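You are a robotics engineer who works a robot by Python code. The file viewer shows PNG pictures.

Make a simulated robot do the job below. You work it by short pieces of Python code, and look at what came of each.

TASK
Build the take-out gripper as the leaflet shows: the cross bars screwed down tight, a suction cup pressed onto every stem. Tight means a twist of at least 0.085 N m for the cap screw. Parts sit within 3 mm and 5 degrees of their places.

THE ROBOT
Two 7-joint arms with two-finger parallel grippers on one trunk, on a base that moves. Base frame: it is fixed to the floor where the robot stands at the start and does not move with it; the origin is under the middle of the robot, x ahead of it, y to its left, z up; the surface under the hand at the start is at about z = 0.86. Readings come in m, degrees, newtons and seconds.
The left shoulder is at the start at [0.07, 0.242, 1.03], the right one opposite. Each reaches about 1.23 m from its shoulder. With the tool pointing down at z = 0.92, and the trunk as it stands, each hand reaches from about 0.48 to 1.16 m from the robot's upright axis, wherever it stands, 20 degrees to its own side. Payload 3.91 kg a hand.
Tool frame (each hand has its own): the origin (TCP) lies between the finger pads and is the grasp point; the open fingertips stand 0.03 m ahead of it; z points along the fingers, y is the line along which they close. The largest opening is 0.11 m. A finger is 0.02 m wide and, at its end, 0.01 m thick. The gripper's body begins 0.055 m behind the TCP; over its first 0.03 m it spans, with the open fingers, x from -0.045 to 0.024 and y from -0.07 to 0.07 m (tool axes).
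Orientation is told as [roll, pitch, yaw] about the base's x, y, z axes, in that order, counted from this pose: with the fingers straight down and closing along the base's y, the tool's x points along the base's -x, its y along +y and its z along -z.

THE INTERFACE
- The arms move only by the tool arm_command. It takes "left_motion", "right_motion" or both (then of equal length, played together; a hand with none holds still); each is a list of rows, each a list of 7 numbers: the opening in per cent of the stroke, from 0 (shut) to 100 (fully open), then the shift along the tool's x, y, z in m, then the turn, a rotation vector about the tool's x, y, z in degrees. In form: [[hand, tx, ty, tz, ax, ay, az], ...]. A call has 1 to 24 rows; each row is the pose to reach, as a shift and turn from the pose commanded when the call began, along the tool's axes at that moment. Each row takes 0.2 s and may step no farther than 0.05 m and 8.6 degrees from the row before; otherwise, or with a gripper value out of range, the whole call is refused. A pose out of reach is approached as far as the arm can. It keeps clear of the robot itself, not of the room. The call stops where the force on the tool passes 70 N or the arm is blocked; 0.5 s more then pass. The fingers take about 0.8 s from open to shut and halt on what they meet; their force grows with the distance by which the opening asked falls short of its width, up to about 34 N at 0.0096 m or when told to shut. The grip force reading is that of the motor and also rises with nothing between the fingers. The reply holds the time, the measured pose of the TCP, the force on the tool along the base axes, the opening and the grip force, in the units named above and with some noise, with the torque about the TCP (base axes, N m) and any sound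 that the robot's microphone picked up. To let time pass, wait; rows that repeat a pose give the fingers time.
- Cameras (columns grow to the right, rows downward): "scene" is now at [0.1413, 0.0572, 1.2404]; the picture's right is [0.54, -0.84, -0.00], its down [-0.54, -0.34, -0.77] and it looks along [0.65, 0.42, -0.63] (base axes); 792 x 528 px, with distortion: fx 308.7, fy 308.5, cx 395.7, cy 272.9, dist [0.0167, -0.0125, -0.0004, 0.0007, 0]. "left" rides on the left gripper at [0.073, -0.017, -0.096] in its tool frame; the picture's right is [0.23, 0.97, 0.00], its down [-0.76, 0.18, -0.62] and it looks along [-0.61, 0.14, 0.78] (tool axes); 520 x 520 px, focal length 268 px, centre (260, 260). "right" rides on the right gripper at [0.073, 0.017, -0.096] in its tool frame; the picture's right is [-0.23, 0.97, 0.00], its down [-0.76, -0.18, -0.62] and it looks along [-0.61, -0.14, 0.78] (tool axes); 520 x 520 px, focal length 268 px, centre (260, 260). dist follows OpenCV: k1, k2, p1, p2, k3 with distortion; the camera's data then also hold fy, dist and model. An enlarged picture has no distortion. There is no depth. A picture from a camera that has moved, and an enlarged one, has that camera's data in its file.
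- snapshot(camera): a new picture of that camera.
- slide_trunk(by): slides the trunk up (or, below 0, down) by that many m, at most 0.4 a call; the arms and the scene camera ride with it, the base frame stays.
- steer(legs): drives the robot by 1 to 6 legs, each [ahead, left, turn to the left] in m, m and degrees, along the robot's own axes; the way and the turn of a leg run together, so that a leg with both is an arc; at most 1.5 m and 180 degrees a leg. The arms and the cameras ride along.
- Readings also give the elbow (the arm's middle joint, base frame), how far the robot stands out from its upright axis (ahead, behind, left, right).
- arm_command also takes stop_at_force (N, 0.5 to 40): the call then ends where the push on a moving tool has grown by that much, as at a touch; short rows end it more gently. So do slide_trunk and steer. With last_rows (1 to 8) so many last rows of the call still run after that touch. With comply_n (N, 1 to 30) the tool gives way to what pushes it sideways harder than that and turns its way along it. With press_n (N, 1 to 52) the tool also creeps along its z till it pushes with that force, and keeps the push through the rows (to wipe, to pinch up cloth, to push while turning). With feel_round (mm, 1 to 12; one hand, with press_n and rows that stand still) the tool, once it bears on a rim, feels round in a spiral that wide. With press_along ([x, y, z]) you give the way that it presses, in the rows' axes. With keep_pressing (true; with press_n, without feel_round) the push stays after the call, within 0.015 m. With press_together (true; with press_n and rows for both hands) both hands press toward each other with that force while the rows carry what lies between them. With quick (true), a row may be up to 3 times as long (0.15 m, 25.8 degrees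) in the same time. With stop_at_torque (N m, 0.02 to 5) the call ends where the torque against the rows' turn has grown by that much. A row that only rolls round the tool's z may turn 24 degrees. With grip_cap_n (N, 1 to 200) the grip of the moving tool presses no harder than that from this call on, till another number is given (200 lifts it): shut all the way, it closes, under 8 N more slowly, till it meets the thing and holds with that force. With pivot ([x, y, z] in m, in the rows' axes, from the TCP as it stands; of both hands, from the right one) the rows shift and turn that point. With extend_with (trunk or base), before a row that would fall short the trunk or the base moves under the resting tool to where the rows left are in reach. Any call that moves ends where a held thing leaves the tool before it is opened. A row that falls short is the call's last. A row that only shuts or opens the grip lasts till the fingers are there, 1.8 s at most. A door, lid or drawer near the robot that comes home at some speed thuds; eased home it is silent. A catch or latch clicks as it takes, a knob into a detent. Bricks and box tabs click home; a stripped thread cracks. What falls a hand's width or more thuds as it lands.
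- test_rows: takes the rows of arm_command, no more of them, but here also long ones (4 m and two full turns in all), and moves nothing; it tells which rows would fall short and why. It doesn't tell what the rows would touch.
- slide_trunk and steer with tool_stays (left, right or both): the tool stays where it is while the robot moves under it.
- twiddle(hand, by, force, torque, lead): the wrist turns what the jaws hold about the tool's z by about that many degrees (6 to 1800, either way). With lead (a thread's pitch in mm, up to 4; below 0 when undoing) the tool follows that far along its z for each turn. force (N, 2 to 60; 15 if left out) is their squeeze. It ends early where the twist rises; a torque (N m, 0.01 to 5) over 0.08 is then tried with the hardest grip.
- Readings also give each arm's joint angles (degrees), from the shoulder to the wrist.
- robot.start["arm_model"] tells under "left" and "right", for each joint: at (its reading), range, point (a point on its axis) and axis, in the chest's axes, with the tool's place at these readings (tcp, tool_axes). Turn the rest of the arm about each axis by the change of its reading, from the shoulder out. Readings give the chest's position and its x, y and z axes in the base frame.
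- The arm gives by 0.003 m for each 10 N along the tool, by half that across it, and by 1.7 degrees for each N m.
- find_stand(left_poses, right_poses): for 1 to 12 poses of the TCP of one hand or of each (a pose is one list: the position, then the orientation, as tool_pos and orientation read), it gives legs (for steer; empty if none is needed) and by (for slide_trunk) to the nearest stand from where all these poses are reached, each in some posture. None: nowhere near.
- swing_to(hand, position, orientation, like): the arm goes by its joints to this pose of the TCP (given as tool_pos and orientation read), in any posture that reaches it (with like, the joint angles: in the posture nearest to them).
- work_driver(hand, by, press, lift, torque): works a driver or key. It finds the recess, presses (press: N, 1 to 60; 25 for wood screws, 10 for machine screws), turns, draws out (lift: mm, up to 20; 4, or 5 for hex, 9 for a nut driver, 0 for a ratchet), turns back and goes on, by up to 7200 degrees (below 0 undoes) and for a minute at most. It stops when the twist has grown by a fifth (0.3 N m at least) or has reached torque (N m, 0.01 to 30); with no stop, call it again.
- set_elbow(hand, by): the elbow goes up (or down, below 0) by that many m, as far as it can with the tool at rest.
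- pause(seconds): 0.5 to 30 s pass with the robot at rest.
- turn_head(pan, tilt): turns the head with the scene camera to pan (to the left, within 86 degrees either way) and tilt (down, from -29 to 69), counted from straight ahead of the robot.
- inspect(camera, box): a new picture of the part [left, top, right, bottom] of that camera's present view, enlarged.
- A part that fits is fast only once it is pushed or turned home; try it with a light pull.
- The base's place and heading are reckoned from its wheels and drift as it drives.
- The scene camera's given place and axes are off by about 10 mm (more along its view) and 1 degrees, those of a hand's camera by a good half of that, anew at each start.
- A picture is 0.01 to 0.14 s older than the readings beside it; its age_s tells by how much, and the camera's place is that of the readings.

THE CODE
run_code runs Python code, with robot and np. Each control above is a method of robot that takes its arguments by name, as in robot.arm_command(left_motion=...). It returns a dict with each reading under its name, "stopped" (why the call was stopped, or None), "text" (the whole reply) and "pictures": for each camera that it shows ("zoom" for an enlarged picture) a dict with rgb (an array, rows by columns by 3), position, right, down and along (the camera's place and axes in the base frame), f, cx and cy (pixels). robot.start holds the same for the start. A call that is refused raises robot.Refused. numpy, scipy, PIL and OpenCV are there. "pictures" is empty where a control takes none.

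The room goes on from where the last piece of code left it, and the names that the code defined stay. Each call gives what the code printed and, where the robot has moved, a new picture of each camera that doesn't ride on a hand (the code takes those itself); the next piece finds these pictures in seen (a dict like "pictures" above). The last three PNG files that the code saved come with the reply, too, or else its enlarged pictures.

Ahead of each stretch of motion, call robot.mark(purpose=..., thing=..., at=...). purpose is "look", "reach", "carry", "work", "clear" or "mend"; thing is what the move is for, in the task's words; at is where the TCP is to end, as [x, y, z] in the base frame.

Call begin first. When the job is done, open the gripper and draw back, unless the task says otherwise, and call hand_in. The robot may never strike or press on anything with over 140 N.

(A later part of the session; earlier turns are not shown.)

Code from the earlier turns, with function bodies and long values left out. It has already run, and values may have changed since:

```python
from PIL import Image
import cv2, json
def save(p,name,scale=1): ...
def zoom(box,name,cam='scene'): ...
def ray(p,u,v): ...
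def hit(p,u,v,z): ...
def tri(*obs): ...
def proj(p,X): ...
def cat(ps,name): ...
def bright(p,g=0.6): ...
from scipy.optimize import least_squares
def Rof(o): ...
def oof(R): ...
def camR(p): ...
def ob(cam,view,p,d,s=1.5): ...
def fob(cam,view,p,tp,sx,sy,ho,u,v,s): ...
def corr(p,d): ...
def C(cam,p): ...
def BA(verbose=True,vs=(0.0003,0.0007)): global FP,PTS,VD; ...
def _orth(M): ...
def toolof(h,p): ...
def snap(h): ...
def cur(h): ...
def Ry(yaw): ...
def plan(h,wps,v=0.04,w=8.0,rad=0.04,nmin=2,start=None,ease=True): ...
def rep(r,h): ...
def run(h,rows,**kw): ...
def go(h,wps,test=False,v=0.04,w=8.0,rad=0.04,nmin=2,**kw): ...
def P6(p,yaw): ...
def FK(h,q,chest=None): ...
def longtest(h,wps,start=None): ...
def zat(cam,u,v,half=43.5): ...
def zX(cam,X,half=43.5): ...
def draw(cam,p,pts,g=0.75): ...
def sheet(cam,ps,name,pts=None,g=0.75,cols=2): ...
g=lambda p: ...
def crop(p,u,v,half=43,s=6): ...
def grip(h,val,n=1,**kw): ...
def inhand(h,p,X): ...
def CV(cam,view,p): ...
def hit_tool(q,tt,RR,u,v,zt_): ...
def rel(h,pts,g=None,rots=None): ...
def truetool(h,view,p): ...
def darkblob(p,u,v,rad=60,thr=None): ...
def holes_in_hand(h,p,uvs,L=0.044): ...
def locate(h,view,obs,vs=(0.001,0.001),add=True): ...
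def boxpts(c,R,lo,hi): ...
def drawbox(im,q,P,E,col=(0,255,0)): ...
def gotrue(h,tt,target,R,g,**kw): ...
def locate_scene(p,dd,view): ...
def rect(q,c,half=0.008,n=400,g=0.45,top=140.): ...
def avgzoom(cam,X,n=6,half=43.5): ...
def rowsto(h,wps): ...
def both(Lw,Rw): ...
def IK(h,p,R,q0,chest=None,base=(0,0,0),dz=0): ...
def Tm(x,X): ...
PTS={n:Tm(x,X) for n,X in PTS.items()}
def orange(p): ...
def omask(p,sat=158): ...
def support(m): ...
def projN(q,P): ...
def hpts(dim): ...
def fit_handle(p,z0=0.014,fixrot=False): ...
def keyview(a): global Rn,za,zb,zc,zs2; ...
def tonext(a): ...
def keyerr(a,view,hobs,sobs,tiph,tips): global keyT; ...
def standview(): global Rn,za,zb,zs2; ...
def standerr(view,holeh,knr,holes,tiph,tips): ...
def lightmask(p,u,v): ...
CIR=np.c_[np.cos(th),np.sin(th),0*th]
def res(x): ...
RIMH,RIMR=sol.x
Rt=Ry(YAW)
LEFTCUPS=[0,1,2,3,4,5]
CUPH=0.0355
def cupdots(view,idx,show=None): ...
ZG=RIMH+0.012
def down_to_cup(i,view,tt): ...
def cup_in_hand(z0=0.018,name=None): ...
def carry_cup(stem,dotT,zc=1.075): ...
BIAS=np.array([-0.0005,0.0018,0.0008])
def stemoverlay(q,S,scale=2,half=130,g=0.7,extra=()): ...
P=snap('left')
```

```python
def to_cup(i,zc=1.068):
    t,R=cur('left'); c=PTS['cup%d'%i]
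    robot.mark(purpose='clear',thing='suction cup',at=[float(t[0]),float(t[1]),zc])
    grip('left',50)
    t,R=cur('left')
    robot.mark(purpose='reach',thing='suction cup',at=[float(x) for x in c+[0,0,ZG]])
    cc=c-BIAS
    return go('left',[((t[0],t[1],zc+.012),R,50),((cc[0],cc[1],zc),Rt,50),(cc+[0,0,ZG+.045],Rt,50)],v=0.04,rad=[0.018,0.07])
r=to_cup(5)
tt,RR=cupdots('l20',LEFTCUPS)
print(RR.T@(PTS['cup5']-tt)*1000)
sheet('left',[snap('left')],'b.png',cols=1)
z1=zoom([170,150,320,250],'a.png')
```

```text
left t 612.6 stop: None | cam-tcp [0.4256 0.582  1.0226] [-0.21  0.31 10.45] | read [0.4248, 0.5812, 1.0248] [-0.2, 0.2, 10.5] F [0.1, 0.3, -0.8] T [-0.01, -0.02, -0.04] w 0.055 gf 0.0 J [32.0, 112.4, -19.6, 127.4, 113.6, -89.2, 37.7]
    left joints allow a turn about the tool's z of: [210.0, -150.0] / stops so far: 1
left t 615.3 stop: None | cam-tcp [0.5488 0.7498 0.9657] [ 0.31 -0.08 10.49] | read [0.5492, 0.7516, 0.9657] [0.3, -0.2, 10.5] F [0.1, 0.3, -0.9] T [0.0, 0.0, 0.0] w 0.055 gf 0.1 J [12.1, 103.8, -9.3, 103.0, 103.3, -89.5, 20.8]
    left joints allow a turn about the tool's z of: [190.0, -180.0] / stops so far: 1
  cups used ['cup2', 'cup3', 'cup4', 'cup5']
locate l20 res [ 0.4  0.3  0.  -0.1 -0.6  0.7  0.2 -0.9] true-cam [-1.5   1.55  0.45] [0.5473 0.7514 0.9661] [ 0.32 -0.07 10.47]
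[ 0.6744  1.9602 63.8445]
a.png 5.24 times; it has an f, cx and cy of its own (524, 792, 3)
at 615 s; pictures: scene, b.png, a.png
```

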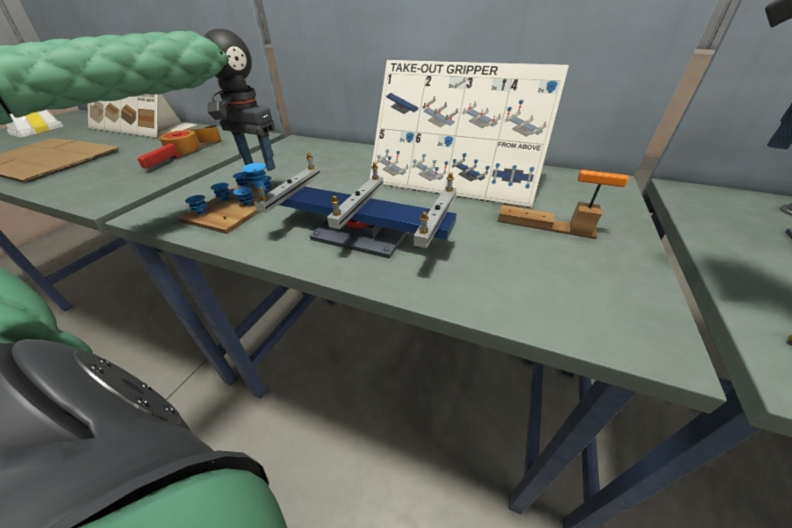

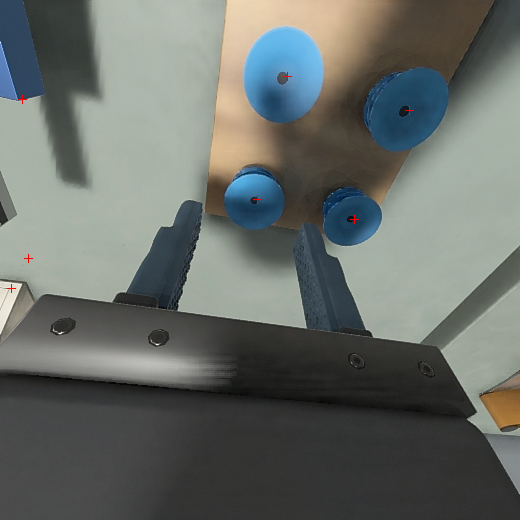

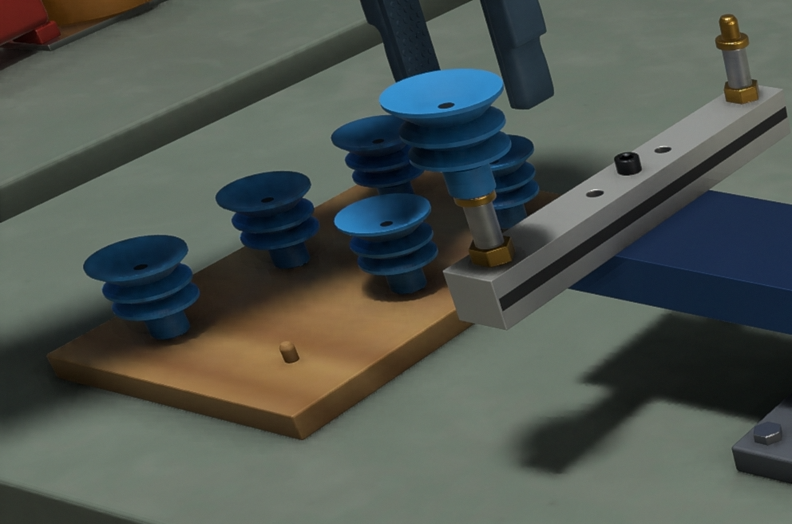

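```python
tt,RR,e=down_to_cup(5,'l21',tt)
sheet('left',[snap('left')],'b.png',cols=1)
```

```text
left t 616.6 stop: None | cam-tcp [0.5478 0.7528 0.9198] [ 0.14  0.04 10.46] | read [0.5474, 0.7519, 0.9202] [0.2, -0.1, 10.5] F [-0.2, -0.7, -0.2] T [0.01, 0.01, 0.03] w 0.0529 gf 0.0 J [12.9, 102.8, -14.0, 103.9, 101.4, -85.9, 21.0]
    left joints allow a turn about the tool's z of: [190.0, -180.0] / stops so far: 1
  cups used ['cup2', 'cup3', 'cup4', 'cup5']
locate l21 res [ 0.4 -0.2 -0.4  0.4 -0.3  0.4  0.4 -0.7] true-cam [-1.33  0.69  0.34] [0.5465 0.7535 0.9201] [ 0.15  0.04 10.46]
cup in tool [ 0.1178  0.0636 17.8182]
at 617 s; pictures: scene, b.png
```

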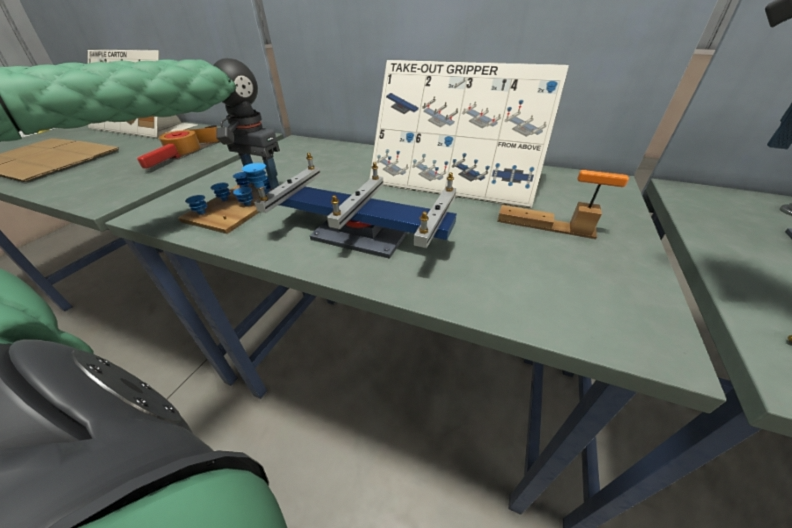

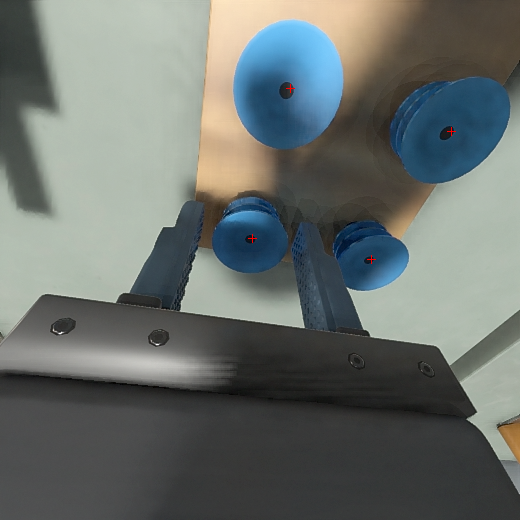

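```python
r=grip('left',0)
p,dotT,b=cup_in_hand(z0=e[2]); print(dotT*1000,b); save(p,'b.png')
```

```text
left t 617.6 stop: None | cam-tcp [0.5462 0.7523 0.9198] [ 0.05  0.25 10.63] | read [0.5481, 0.7532, 0.9189] [0.1, 0.1, 10.5] F [0.0, 0.5, -0.7] T [0.03, 0.0, -0.01] w 0.0379 gf 34.4 J [12.8, 102.7, -13.8, 103.7, 101.5, -86.2, 20.9]
    left joints allow a turn about the tool's z of: [190.0, -180.0] / stops so far: 1
[ 0.0737 -0.0548 17.8182] (np.float64(260.16131989000917), np.float64(260.5462878093492), np.int32(1091))
at 618 s; pictures: scene, b.png
```

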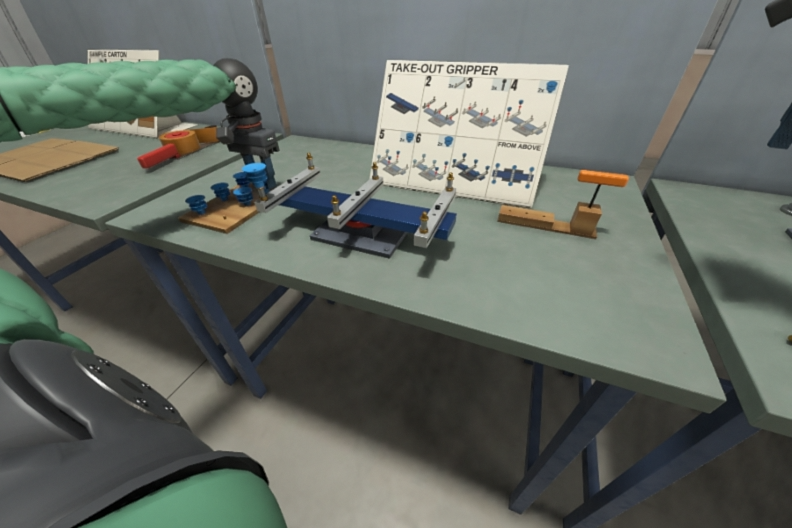

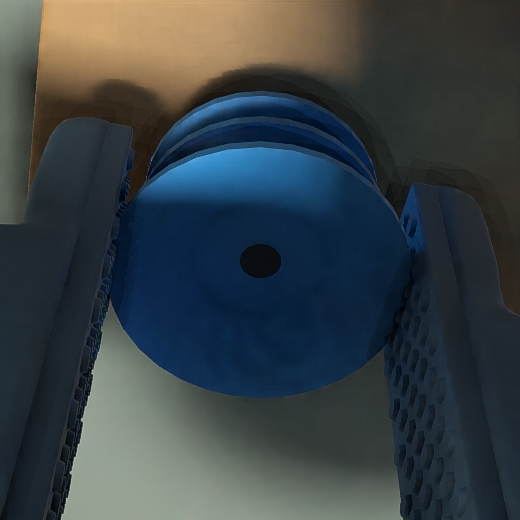

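```python
LEFTCUPS.remove(5)
r=carry_cup('bLsF',dotT,zc=1.07)
P=snap('left'); sheet('left',[P],'b.png',cols=1)
print([k for k in PTS])
S=PTS['bLsF']; u,v=proj(C('scene',robot.snapshot(camera='scene')['pictures']['scene']),S); print(u,v)
zs=zat('scene',u,v-4,24); save(zs,'a.png')
zl=zX('left',S-[0,0,.01]); save(zl,'c.png')
```

```text
left t 620.1 stop: None | cam-tcp [0.5852 0.61   1.0444] [ 0.01 -0.37 10.58] | read [0.5861, 0.6109, 1.0454] [0.1, -0.5, 10.6] F [0.0, -0.9, 1.1] T [0.04, -0.04, -0.03] w 0.0379 gf 34.2 J [-7.0, 115.7, 12.0, 108.0, 115.0, -85.3, 31.9]
    left joints allow a turn about the tool's z of: [200.0, -160.0] / stops so far: 1
['AcFR', 'Ah1', 'Ah2', 'Ah3', 'As1', 'As2', 'B2h1', 'B2h2', 'B2h3', 'B2s1', 'B2s2', 'Bh1', 'Bh2', 'Bh3', 'Bs1', 'Bs2', 'Ch1', 'bLh1', 'bLh2', 'bLh3', 'bLsF', 'bLsN', 'bMh1', 'bMh2', 'bMh3', 'bMsF', 'bMsN', 'bRh1', 'bRh2', 'bRh3', 'bRsF', 'bRsN', 'baseLF', 'baseRN', 'bolt1', 'bolt2', 'bolt3', 'cLF', 'cLN', 'cRF', 'cRN', 'cup0', 'cup1', 'cup2', 'cup3', 'cup4', 'cup5', 'hL', 'hM', 'hR', 'kFL', 'kFR', 'kNL', 'kNR', 'keyhole', 'leafI', 'leafIL', 'pLF', 'pLN', 'pMF', 'pMN', 'pRF', 'pRN', 's1', 's2', 's3', 'trayNL', 'trayNR', 'headL', 'headM', 'headR']
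307.81642453435614 152.8164908631947
at 620 s; pictures: scene, b.png, a.png, c.png
```

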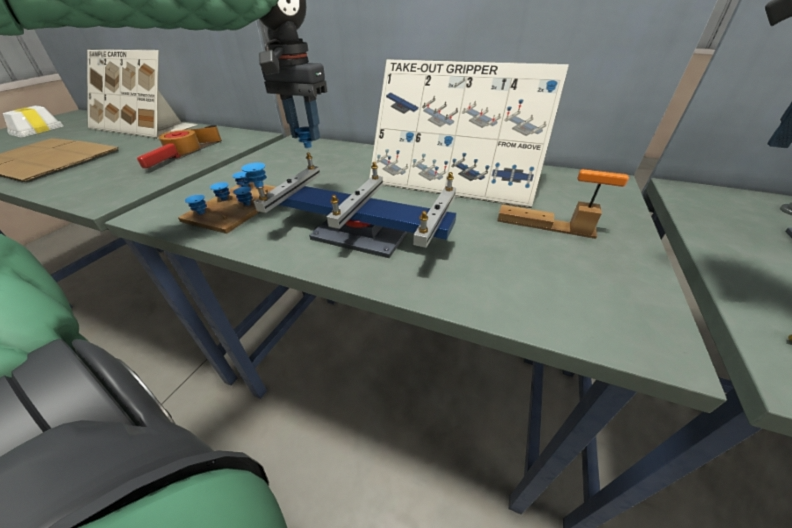

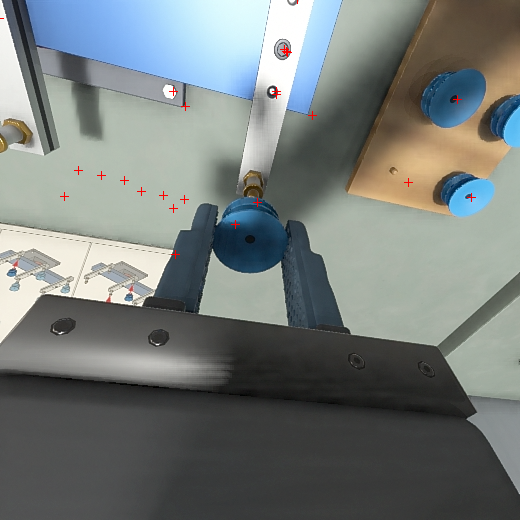

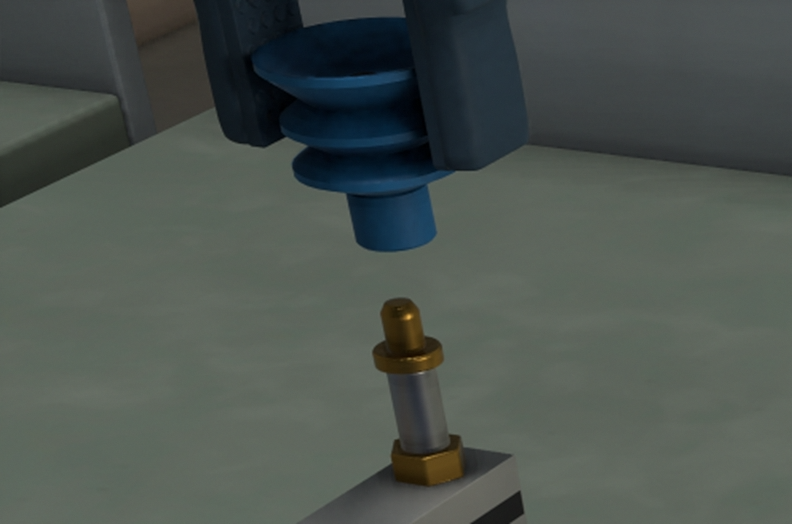

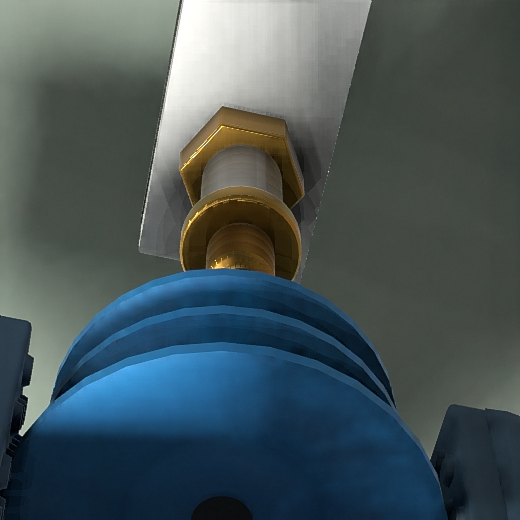

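```python
def offs(stem,zl,uvl,zs,uvc,uvn,dotT):
    """uvl: collar top centre in hand zoom; uvc, uvn: collar top centre / neck bottom centre in scene zoom -> stem top minus neck bottom (base axes)"""
    S=PTS[stem]; Kc=S-[0,0,.009]; t,R=cur('left'); neck=dotT+[0,0,CUPH-RIMH]; q=C('left',zl); qs=C('scene',zs)
    N=t+R@neck
    def res(d):
        r1=(proj(q,N+d-[0,0,.009])-uvl)/2.
        r2=((proj(qs,Kc)-proj(qs,S-d))-(np.array(uvc)-np.array(uvn)))/1.5
        return np.concatenate([r1,r2,(d-(S-N-BIAS))/0.002])
    s=least_squares(res,S-N,x_scale=.001); d=s.x
    print('stem-neck mm',(d*1000).round(2),'res',res(d).round(1),'prior',((S-N-BIAS)*1000).round(2))
    a=np.ascontiguousarray((255*(zl['rgb']/255.)**.7).astype(np.uint8)); b=np.ascontiguousarray((255*(zs['rgb']/255.)**.7).astype(np.uint8))
    for dz,rr in ((0,.002),(-.009,.007),(-.009,.0038)):
        for p_ in projN(q,N+d+[0,0,dz]+rr*CIR)[::3]: cv2.circle(a,tuple(np.round(p_).astype(int)),1,(255,0,0),-1)
    sh=np.array(uvc)-proj(qs,Kc)
    for c_,rr in ((S,.002),(Kc,.007),(S-d,.0083),(S-d+[0,0,CUPH],.02)):
        for p_ in projN(qs,c_+rr*CIR)[::3]+sh: cv2.circle(b,tuple(np.round(p_).astype(int)),1,(255,0,0),-1)
    Image.fromarray(np.hstack([a,b[:520]])).save('o.png')
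    return d
d=offs('bLsF',zl,(241,255),zs,(407.5,349),(396,236),dotT)
```

```text
stem-neck mm [ -1.58   0.92 -12.99] res [ 0.6 -0.3  0.8 -0.4 -0.1 -0.3 -0.1] prior [ -1.43   1.52 -12.87]
at 620 s; pictures: o.png
```

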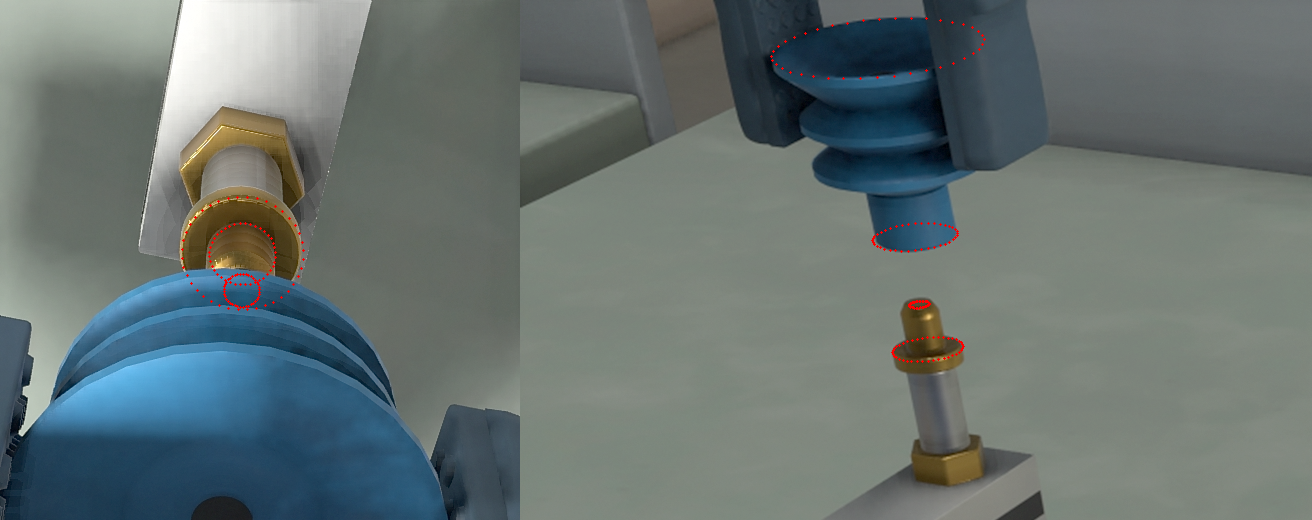

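```python
def press_cup(d,k=0.85,F=18):
    t,R=cur('left'); lat=np.array([d[0],d[1],0])*k; h=-d[2]
    robot.mark(purpose='work',thing='suction cup',at=[float(x) for x in t+d-[0,0,.009]])
    pts=[lat*.5+[0,0,-h*.25],lat*.9+[0,0,-h*.55],lat+[0,0,-h*.8]]+[lat+[0,0,-(h-.0005+.002*j)] for j in range(0,9)]
    return run('left',rel('left',pts),stop_at_force=F)
def stemzoom(stem,name='a.png',half=24):
    u,v=proj(C('scene',robot.snapshot(camera='scene')['pictures']['scene']),PTS[stem]); z=zat('scene',u,v-4,half); save(z,name); return z
r=press_cup(d); z=stemzoom('bLsF')
```

```text
left t 623.1 stop: stopped in row 12 (left hand): the force on the tool changed by as much as was asked; the commanded pose now lies on the row's line, as far along as the tool got | cam-tcp [0.5836 0.6105 1.0231] [ 0.19 -0.32 10.52] | read [0.5834, 0.612, 1.0233] [0.3, -0.6, 10.5] F [3.2, 0.4, 2.2] T [0.12, 0.05, -0.01] w 0.0379 gf 34.3 J [-7.3, 114.7, 11.0, 109.0, 113.4, -84.2, 32.5]
    left joints allow a turn about the tool's z of: [210.0, -160.0] / heard: snap / stops so far: 1 / stopped in row 12 (left hand): the force on the tool changed by as much as was asked; the commanded pose now lies on the row's line, as far along as the tool got
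at 623 s; pictures: scene, a.png
```

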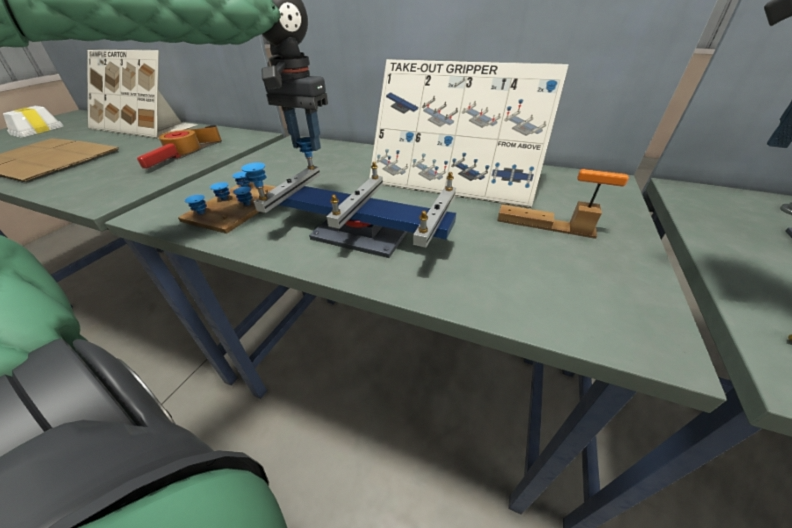

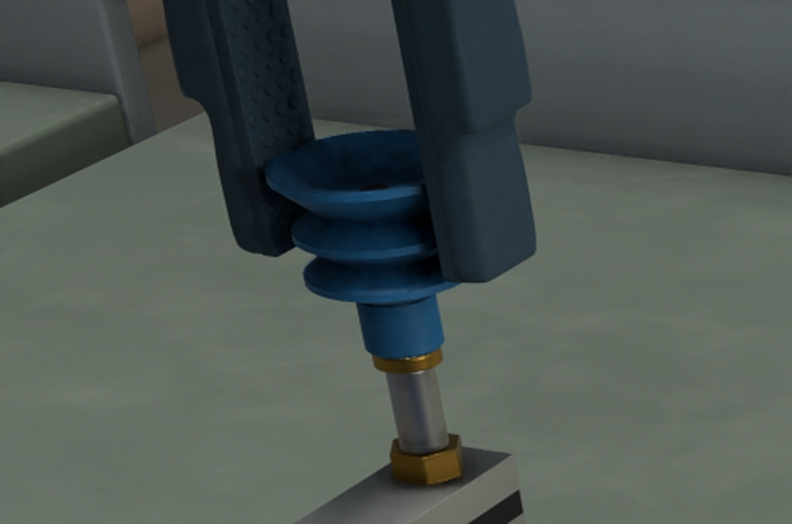

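```python
def tug():
    t,R=cur('left'); robot.mark(purpose='work',thing='suction cup',at=[float(x) for x in t+[0,0,.001]])
    r=run('left',rel('left',[(0,0,.001*k) for k in range(1,5)]),stop_at_force=5); t1,_=cur('left')
    ok=r['stopped'] is not None and t1[2]-t[2]<0.003; print('fast:',ok); return ok
if tug():
    r=to_cup(4)
    tt,RR=cupdots('l22',LEFTCUPS)
    print(RR.T@(PTS['cup4']-tt)*1000)
sheet('left',[snap('left')],'b.png',cols=1,pts=[PTS['cup%d'%i] for i in LEFTCUPS])
z1=zoom([200,115,350,215],'a.png')
```

```text
left t 624.4 stop: stopped in row 4 (left hand): the force on the tool changed by as much as was asked; the commanded pose now lies on the row's line, as far along as the tool got | cam-tcp [0.5837 0.6105 1.023 ] [ 0.19 -0.36 10.52] | read [0.5834, 0.612, 1.0233] [0.3, -0.6, 10.5] F [1.4, 1.3, 0.5] T [0.08, 0.0, -0.02] w 0.0379 gf 34.3 J [-7.3, 114.7, 11.0, 109.1, 113.4, -84.2, 32.5]
    left joints allow a turn about the tool's z of: [210.0, -160.0] / stops so far: 1 / stopped in row 4 (left hand): the force on the tool changed by as much as was asked; the commanded pose now lies on the row's line, as far along as the tool got
fast: True
left t 625.0 stop: None | cam-tcp [0.5809 0.6094 1.0225] [ 0.26 -0.32 10.56] | read [0.5815, 0.6109, 1.0235] [0.2, -0.6, 10.4] F [-0.3, -0.2, -0.2] T [0.0, -0.01, -0.01] w 0.0549 gf 0.1 J [-7.1, 114.6, 10.9, 109.3, 113.4, -84.2, 32.6]
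    left joints allow a turn about the tool's z of: [210.0, -160.0] / stops so far: 1
left t 627.6 stop: None | cam-tcp [0.5371 0.822  0.9652] [-0.38  0.13 10.67] | read [0.5354, 0.8241, 0.9668] [-0.4, 0.0, 10.5] F [-0.1, 0.1, 0.3] T [0.02, 0.0, 0.01] w 0.0549 gf 0.0 J [20.1, 102.7, -17.4, 96.2, 102.4, -91.3, 12.7]
    left joints allow a turn about the tool's z of: [180.0, -190.0] / stops so far: 1
  cup 3 not taken [ 230.  207. 5066.] 3203
  cup 4 not taken [ 233.  297. 6156.] 1589
  cups used ['cup2']
locate l22 res [ 0.1 -0. ] true-cam [-2.11  2.42  0.11] [0.535  0.8244 0.9653] [-0.37  0.13 10.67]
[ 1.682  -1.3892 63.0274]
a.png 5.25 times; it has an f, cx and cy of its own (524, 792, 3)
at 628 s; pictures: scene, b.png, a.png
```

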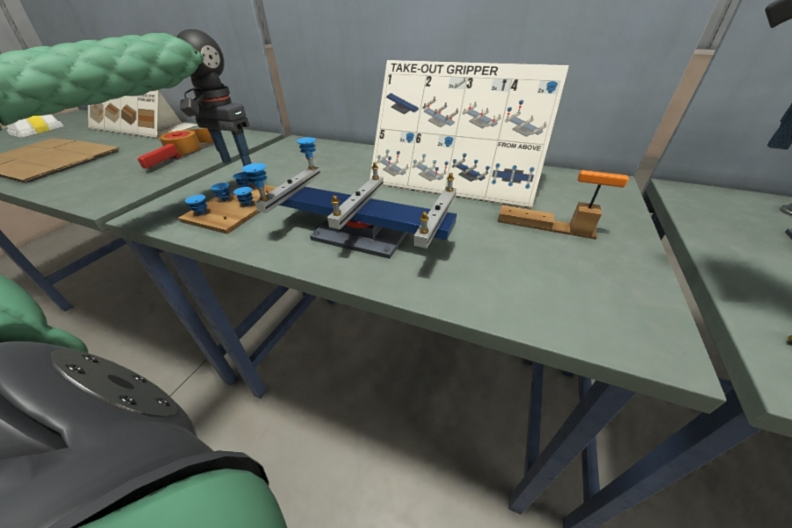

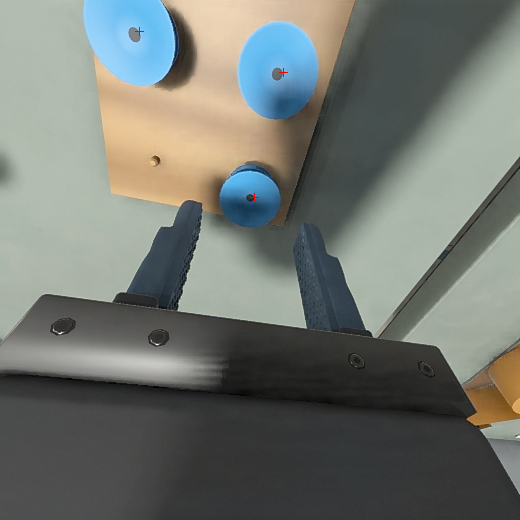

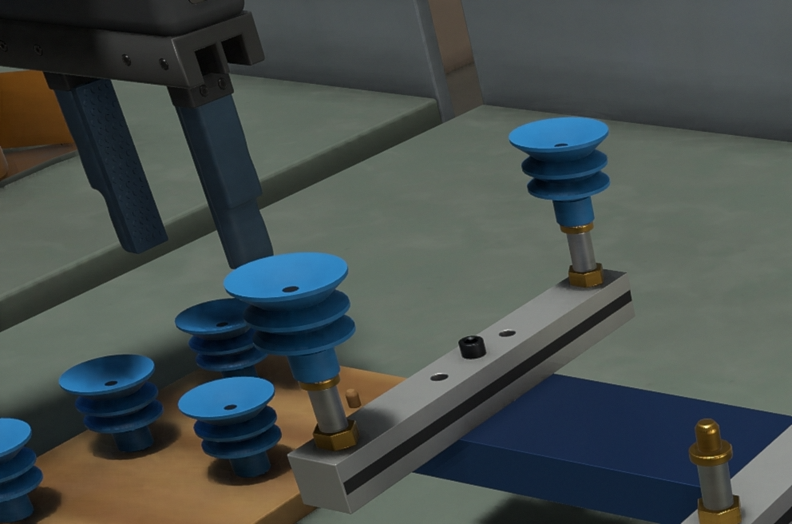

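```python
def dotblob(p,u,v,rad=75):
    g=cv2.GaussianBlur(p['rgb'].astype(float),(0,0),1.2); s=(g[...,2]-g[...,0])/(g[...,2]+g[...,0]+10)
    u0,v0=int(max(u-rad,0)),int(max(v-rad,0)); w=s[v0:int(v+rad),u0:int(u+rad)]
    th=(np.percentile(w,1)+np.median(w))/2
    n,lab,stt,cen=cv2.connectedComponentsWithStats((w<th).astype(np.uint8))
    k=min([i for i in range(1,n) if stt[i,4]>100],key=lambda i:np.hypot(cen[i][0]+u0-u,cen[i][1]+v0-v))
    return cen[k][0]+u0,cen[k][1]+v0,stt[k,4]
def cupdots(view,idx,show=None):
    P=snap('left'); q=C('left',P); obs=[]
    for i in idx:
        X=PTS['cup%d'%i]; u,v=proj(q,X)
        if not(12<u<508 and 12<v<290): continue
        p=zX('left',X); u,v=proj(C('left',p),X)
        try: b=dotblob(p,u,v,rad=75)
        except Exception: continue
        ex=np.pi*(0.0025*p['f']/((X-q['position'])@q['along']))**2
        ok=np.hypot(b[0]-u,b[1]-v)<45 and 0.35*ex<b[2]<1.7*ex
        if ok: obs.append((p,{'cup%d'%i:b[:2]}))
        print('  cup',i,ok,np.round(b),round(ex))
    return locate('left',view,obs,vs=(0.002,0.001),add=False)
tt,RR=cupdots('l22',LEFTCUPS); e=RR.T@(PTS['cup4']-tt); print(e*1000)
if np.hypot(*e[:2])<0.004:
    tt,RR,e=down_to_cup(4,'l23',tt)
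sheet('left',[snap('left')],'b.png',cols=1,pts=[PTS['cup%d'%i] for i in LEFTCUPS])
```

```text
cup 2 True [ 222.  275. 3860.] 2750
  cup 3 True [ 230.  207. 4941.] 3203
  cup 4 True [ 234.  262. 1629.] 1589
locate l22 res [ 0.3  0.8  0.6 -1.1 -1.   0.4] true-cam [-2.17  2.27  1.05] [0.5349 0.8242 0.9663] [-0.37  0.13 10.63]
[ 1.5948 -1.257  63.9665]
left t 628.9 stop: None | cam-tcp [0.534  0.8203 0.9182] [ 0.19  0.29 10.59] | read [0.5341, 0.8209, 0.9188] [0.3, 0.0, 10.6] F [-0.4, 0.4, 0.7] T [0.0, -0.01, -0.01] w 0.0532 gf 0.1 J [20.5, 102.7, -22.5, 97.8, 101.2, -86.5, 13.3]
    left joints allow a turn about the tool's z of: [180.0, -190.0] / stops so far: 1
  cup 2 True [ 232.  241. 6813.] 4938
  cup 3 True [ 229.  217. 8983.] 6138
  cup 4 True [ 243.  249. 2299.] 2444
locate l23 res [-0.4  0.9  0.2 -0.8  0.4  0.1] true-cam [0.22 1.84 0.86] [0.5342 0.8221 0.919 ] [ 0.2   0.29 10.57]
cup in tool [ 0.5579  0.2469 16.7289]
at 629 s; pictures: scene, b.png
```

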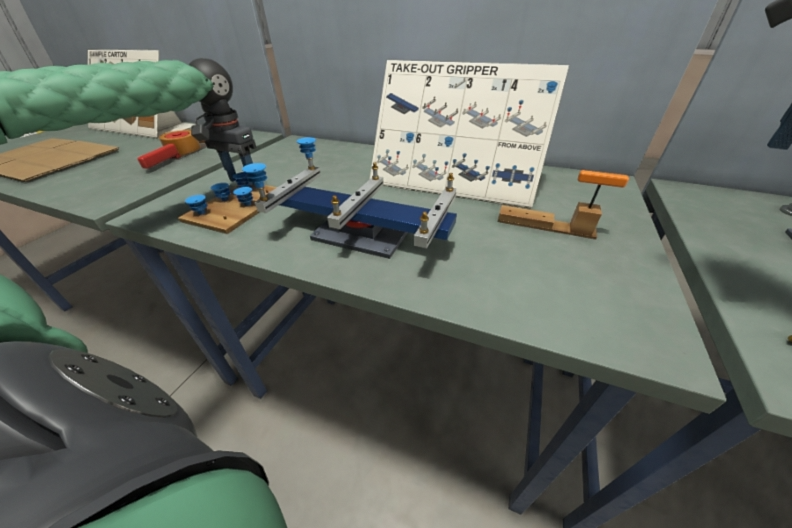

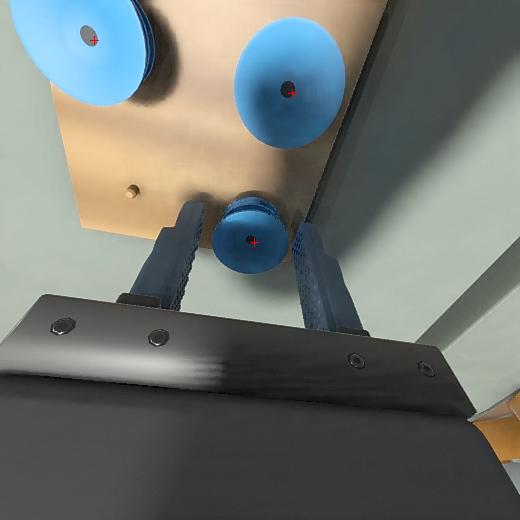

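```python
def grip_cup(e):
    r=grip('left',0)
    P=snap('left'); t,R=toolof('left',P); X=t+R@[0,0,e[2]]; p=zX('left',X,65); u,v=proj(C('left',p),X); b=dotblob(p,u,v,rad=55)
    dotT=hit_tool(C('left',p),t,R,b[0],b[1],e[2]); print('dot',dotT*1000,b)
    return dotT,(0.036<r['left_width']<0.040 and np.hypot(*dotT[:2])<0.003)
def look_stem(stem):
    zs=stemzoom(stem,'a.png'); zl=zX('left',PTS[stem]-[0,0,.01]); save(zl,'c.png'); return zl,zs
dotT,ok=grip_cup(e)
if ok:
    LEFTCUPS.remove(4)
    r=carry_cup('bMsF',dotT,zc=1.082)
    zl,zs=look_stem('bMsF')
```

```text
left t 630.1 stop: None | cam-tcp [0.5341 0.8205 0.918 ] [ 0.13  0.17 10.71] | read [0.5343, 0.8212, 0.9186] [0.2, -0.1, 10.7] F [-0.3, 0.9, 0.4] T [0.06, -0.01, 0.03] w 0.0378 gf 33.8 J [20.5, 102.7, -22.6, 97.7, 101.2, -86.4, 13.4]
    left joints allow a turn about the tool's z of: [180.0, -190.0] / stops so far: 1
dot [ 1.5003 -0.0621 16.7289] (np.float64(262.0871327254306), np.float64(252.53799392097264), np.int32(987))
left t 634.0 stop: None | cam-tcp [0.6116 0.454  1.04  ] [ 0.11  0.01 10.72] | read [0.6129, 0.4553, 1.0414] [0.2, -0.1, 10.7] F [-0.5, -0.6, -0.5] T [-0.02, -0.01, -0.01] w 0.0378 gf 33.2 J [-19.0, 127.3, 23.1, 113.5, 122.1, -76.2, 44.1]
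    left joints allow a turn about the tool's z of: [220.0, -140.0] / stops so far: 1
at 634 s; pictures: scene, a.png, c.png
```

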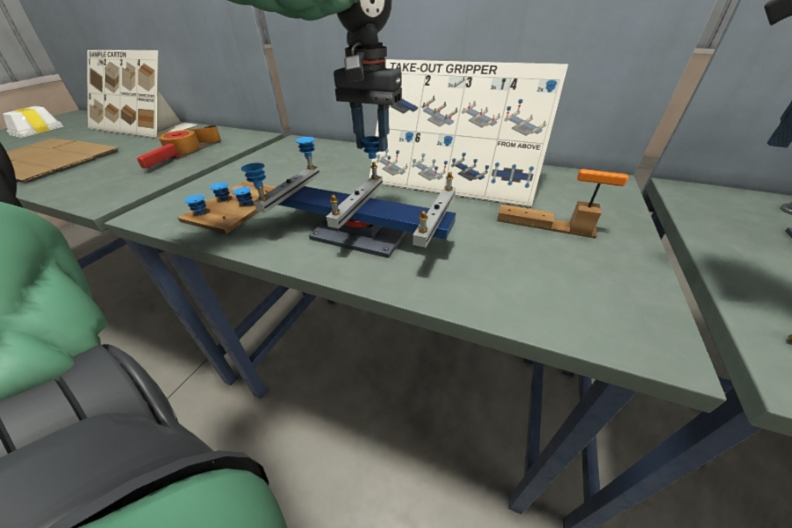

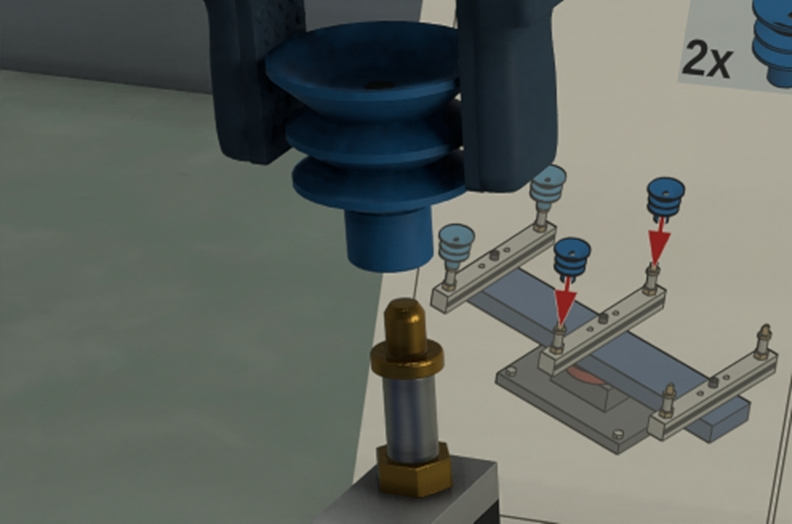

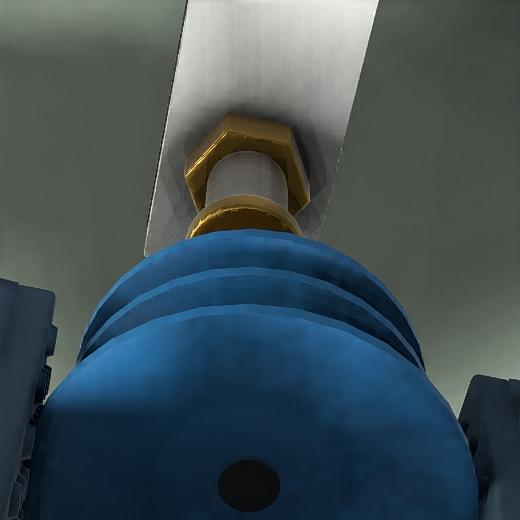

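```python
d=offs('bMsF',zl,(245,265.5),zs,(407,352),(389.5,256),dotT)
```

```text
stem-neck mm [  3.62   0.21 -10.23] res [-0.2 -0.  -0.2 -0.   0.4  0.2 -0.2] prior [ 2.89 -0.15 -9.75]
at 634 s; pictures: o.png
```

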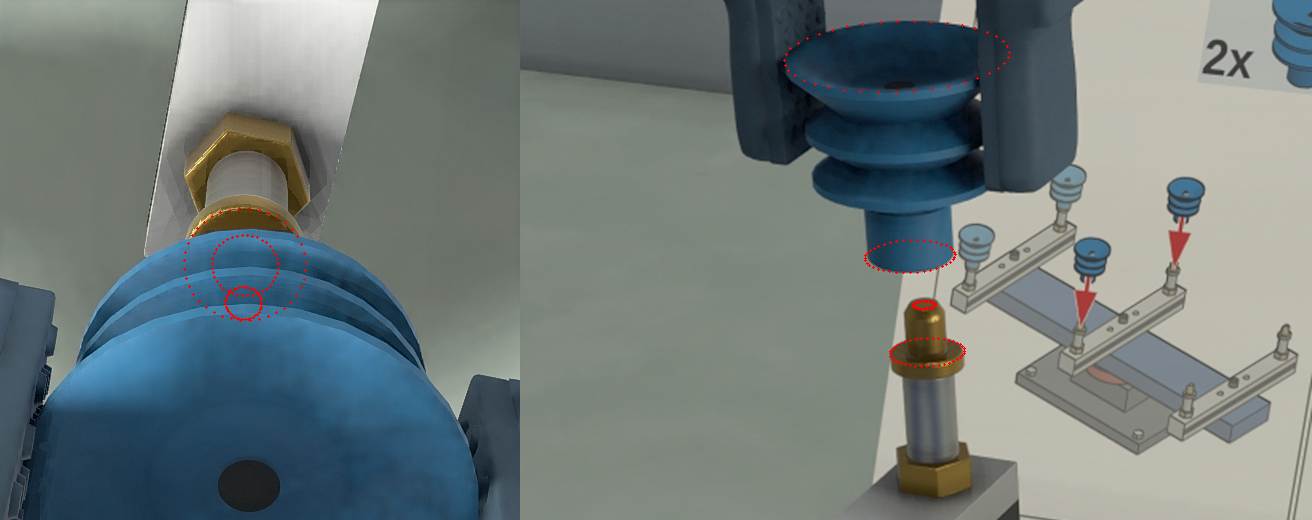

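```python
r=press_cup(d,k=0.92); z=stemzoom('bMsF')
```

```text
left t 637.1 stop: stopped in row 12 (left hand): the force on the tool changed by as much as was asked; the commanded pose now lies on the row's line, as far along as the tool got | cam-tcp [0.6151 0.4535 1.0223] [ 0.1   0.24 10.57] | read [0.615, 0.4553, 1.0237] [0.2, 0.0, 10.6] F [-9.2, 0.0, 3.4] T [0.0, 0.09, -0.02] w 0.0378 gf 34.0 J [-20.7, 127.4, 22.8, 113.6, 121.2, -74.6, 44.2]
    left joints allow a turn about the tool's z of: [220.0, -140.0] / heard: snap / stops so far: 1 / stopped in row 12 (left hand): the force on the tool changed by as much as was asked; the commanded pose now lies on the row's line, as far along as the tool got
at 637 s; pictures: scene, a.png
```

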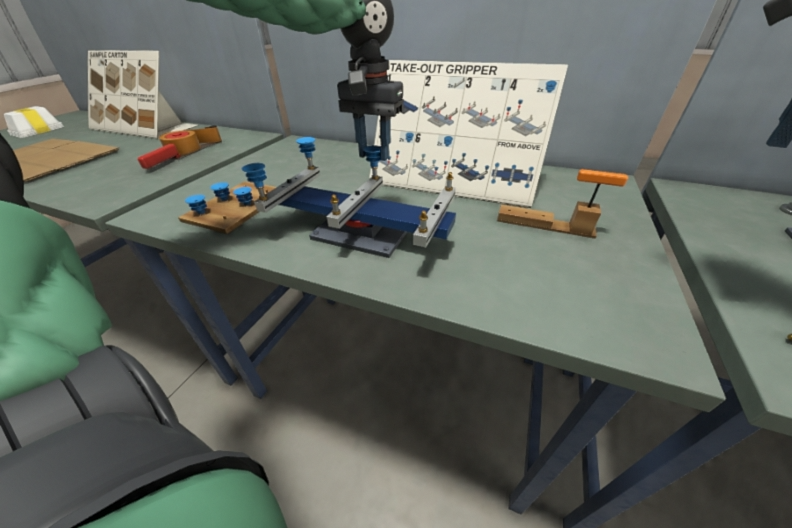

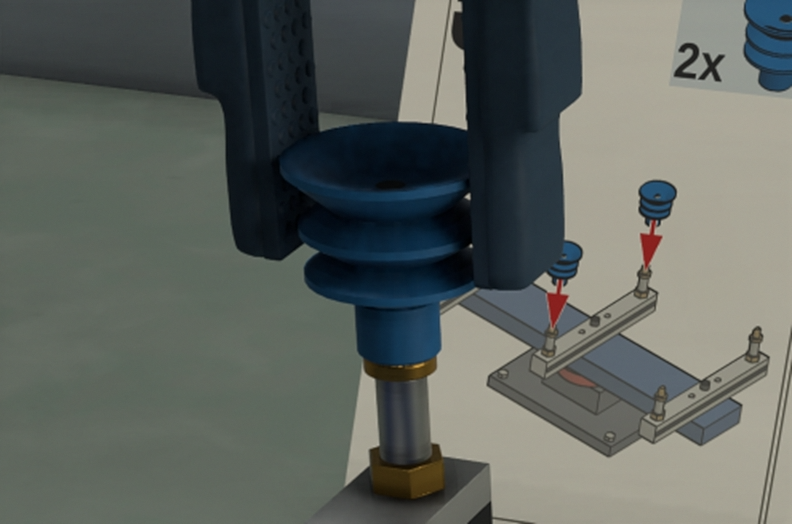

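```python
if tug():
    r=to_cup(3,zc=1.07)
    tt,RR=cupdots('l24',LEFTCUPS); e=RR.T@(PTS['cup3']-tt); print(e*1000)
    if np.hypot(*e[:2])<0.005:
        tt,RR,e=down_to_cup(3,'l25',tt)
sheet('left',[snap('left')],'b.png',cols=1,pts=[PTS['cup%d'%i] for i in LEFTCUPS])
z1=zoom([230,120,410,240],'a.png')
```

```text
left t 638.1 stop: stopped in row 3 (left hand): the force on the tool changed by as much as was asked; the commanded pose now lies on the row's line, as far along as the tool got | cam-tcp [0.6152 0.4534 1.0224] [ 0.11  0.25 10.57] | read [0.615, 0.4553, 1.0237] [0.3, 0.0, 10.6] F [-5.4, 1.2, 1.7] T [-0.01, 0.08, -0.01] w 0.0378 gf 33.3 J [-20.6, 127.3, 22.8, 113.7, 121.2, -74.7, 44.3]
    left joints allow a turn about the tool's z of: [220.0, -140.0] / stops so far: 1 / stopped in row 3 (left hand): the force on the tool changed by as much as was asked; the commanded pose now lies on the row's line, as far along as the tool got
fast: True
left t 639.1 stop: None | cam-tcp [0.6169 0.4532 1.0217] [ 0.11 -0.01 10.57] | read [0.6159, 0.4545, 1.0244] [0.0, -0.2, 10.6] F [-0.4, -0.9, -1.0] T [-0.01, -0.02, 0.04] w 0.0549 gf 0.0 J [-20.5, 127.3, 22.8, 113.8, 121.1, -74.5, 44.4]
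    left joints allow a turn about the tool's z of: [220.0, -140.0] / stops so far: 1
left t 642.2 stop: None | cam-tcp [0.4822 0.7412 0.9623] [-0.02  0.   10.56] | read [0.4817, 0.7417, 0.9622] [0.0, -0.1, 10.7] F [-0.5, 0.4, 0.4] T [0.0, -0.02, 0.0] w 0.0549 gf 0.0 J [30.4, 109.8, -30.1, 110.7, 106.2, -85.3, 20.6]
    left joints allow a turn about the tool's z of: [190.0, -180.0] / stops so far: 1
  cup 0 True [ 232.  276. 3207.] 2488
  cup 2 True [ 239.  271. 1393.] 1472
  cup 3 True [ 238.  276. 1692.] 1649
locate l24 res [-0.6 -0.4  0.6  0.1  0.3  0.3] true-cam [-2.07  1.57 -0.83] [0.4802 0.7427 0.9615] [-0.02  0.   10.58]
[ 2.8931 -1.5515 59.1387]
left t 643.6 stop: None | cam-tcp [0.4774 0.7396 0.9217] [ 0.16 -0.39 10.54] | read [0.4768, 0.7405, 0.9219] [0.3, -0.5, 10.6] F [0.4, -0.4, -0.8] T [-0.01, 0.0, -0.01] w 0.053 gf 0.1 J [30.5, 109.9, -34.4, 112.3, 104.5, -80.8, 21.1]
    left joints allow a turn about the tool's z of: [190.0, -180.0] / stops so far: 1
  cup 0 True [ 238.  267. 4722.] 3906
  cup 2 True [ 247.  262. 1695.] 2054
  cup 3 True [ 248.  263. 2177.] 2354
locate l25 res [-0.2 -0.1  0.5 -0.  -0.1  0.1] true-cam [-0.99  0.9   0.18] [0.4764 0.7405 0.9218] [ 0.16 -0.4  10.55]
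cup in tool [-1.1124 -0.1812 19.5236]
a.png 4.38 times; it has an f, cx and cy of its own (524, 792, 3)
at 644 s; pictures: scene, b.png, a.png
```

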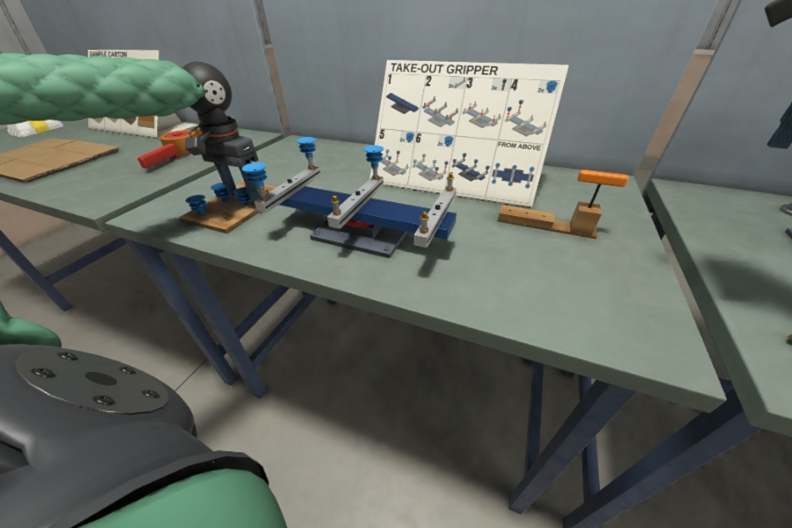

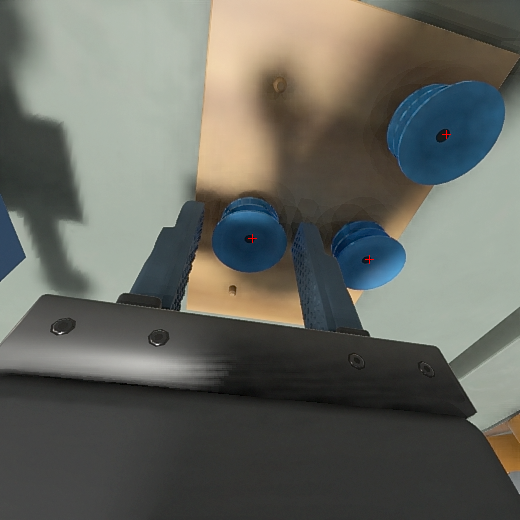

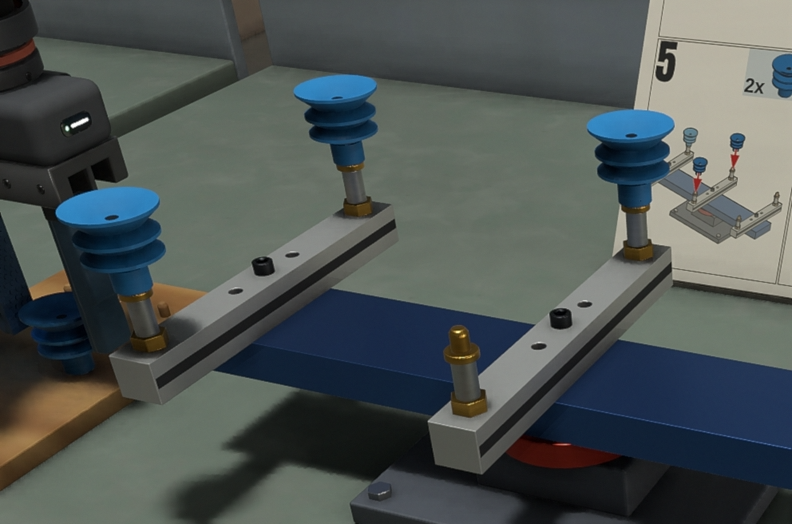

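```python
dotT,ok=grip_cup(e)
if ok:
    LEFTCUPS.remove(3)
    r=carry_cup('bMsN',dotT,zc=1.085)
    zl,zs=look_stem('bMsN')
```

```text
left t 644.6 stop: None | cam-tcp [0.4778 0.7386 0.921 ] [-0.07 -0.05 10.66] | read [0.4774, 0.7396, 0.9224] [0.0, -0.2, 10.7] F [0.9, 0.1, 0.1] T [0.01, -0.04, -0.07] w 0.0381 gf 33.5 J [30.4, 109.7, -34.2, 112.1, 104.6, -81.1, 21.1]
    left joints allow a turn about the tool's z of: [190.0, -180.0] / stops so far: 1
dot [-0.7089 -0.0326 19.5236] (np.float64(259.40618336886996), np.float64(266.11407249466953), np.int32(938))
left t 648.8 stop: None | cam-tcp [0.452  0.4258 1.0427] [ 0.05 -0.11 10.17] | read [0.4523, 0.4265, 1.0428] [-0.1, -0.3, 10.2] F [0.1, 0.0, -0.4] T [-0.01, 0.02, -0.02] w 0.0381 gf 33.5 J [2.2, 120.3, 12.8, 132.8, 121.6, -79.4, 53.0]
    left joints allow a turn about the tool's z of: [230.0, -140.0] / stops so far: 1
at 649 s; pictures: scene, a.png, c.png
```

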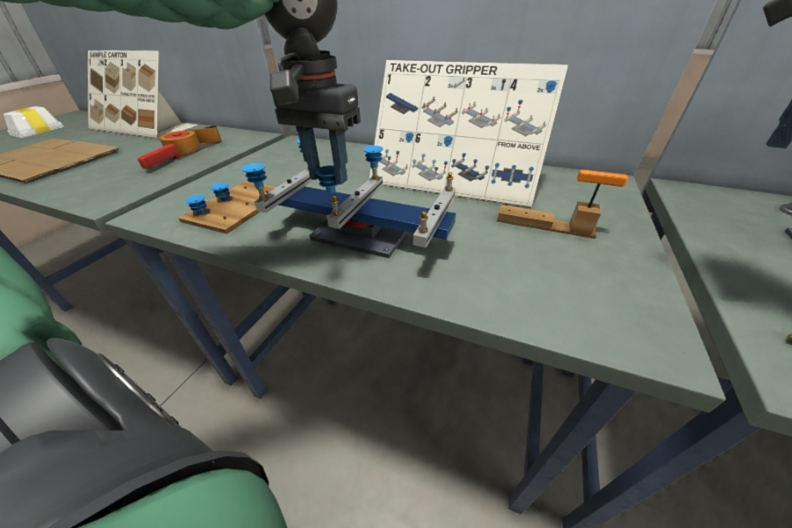

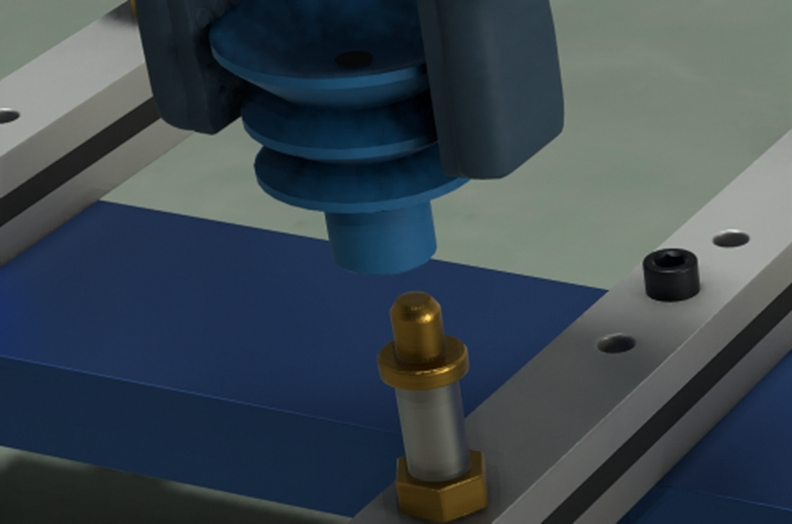

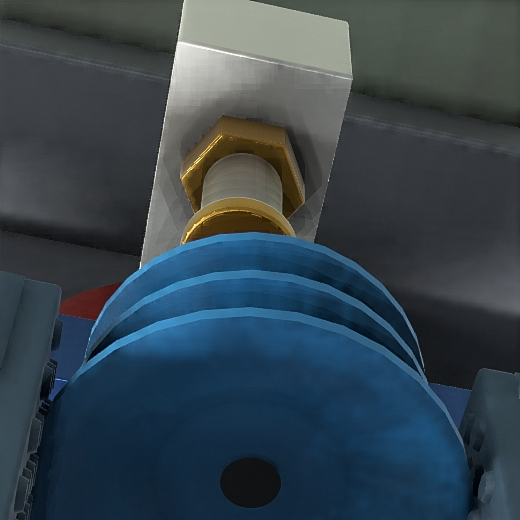

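```python
d=offs('bMsN',zl,(239,267),zs,(422.5,353),(383.5,251),dotT)
```

```text
stem-neck mm [ 3.86 -0.84 -9.47] res [-0.1 -0.  -0.1 -0.   0.6  0.  -0. ] prior [ 2.71 -0.92 -9.41]
at 649 s; pictures: o.png
```

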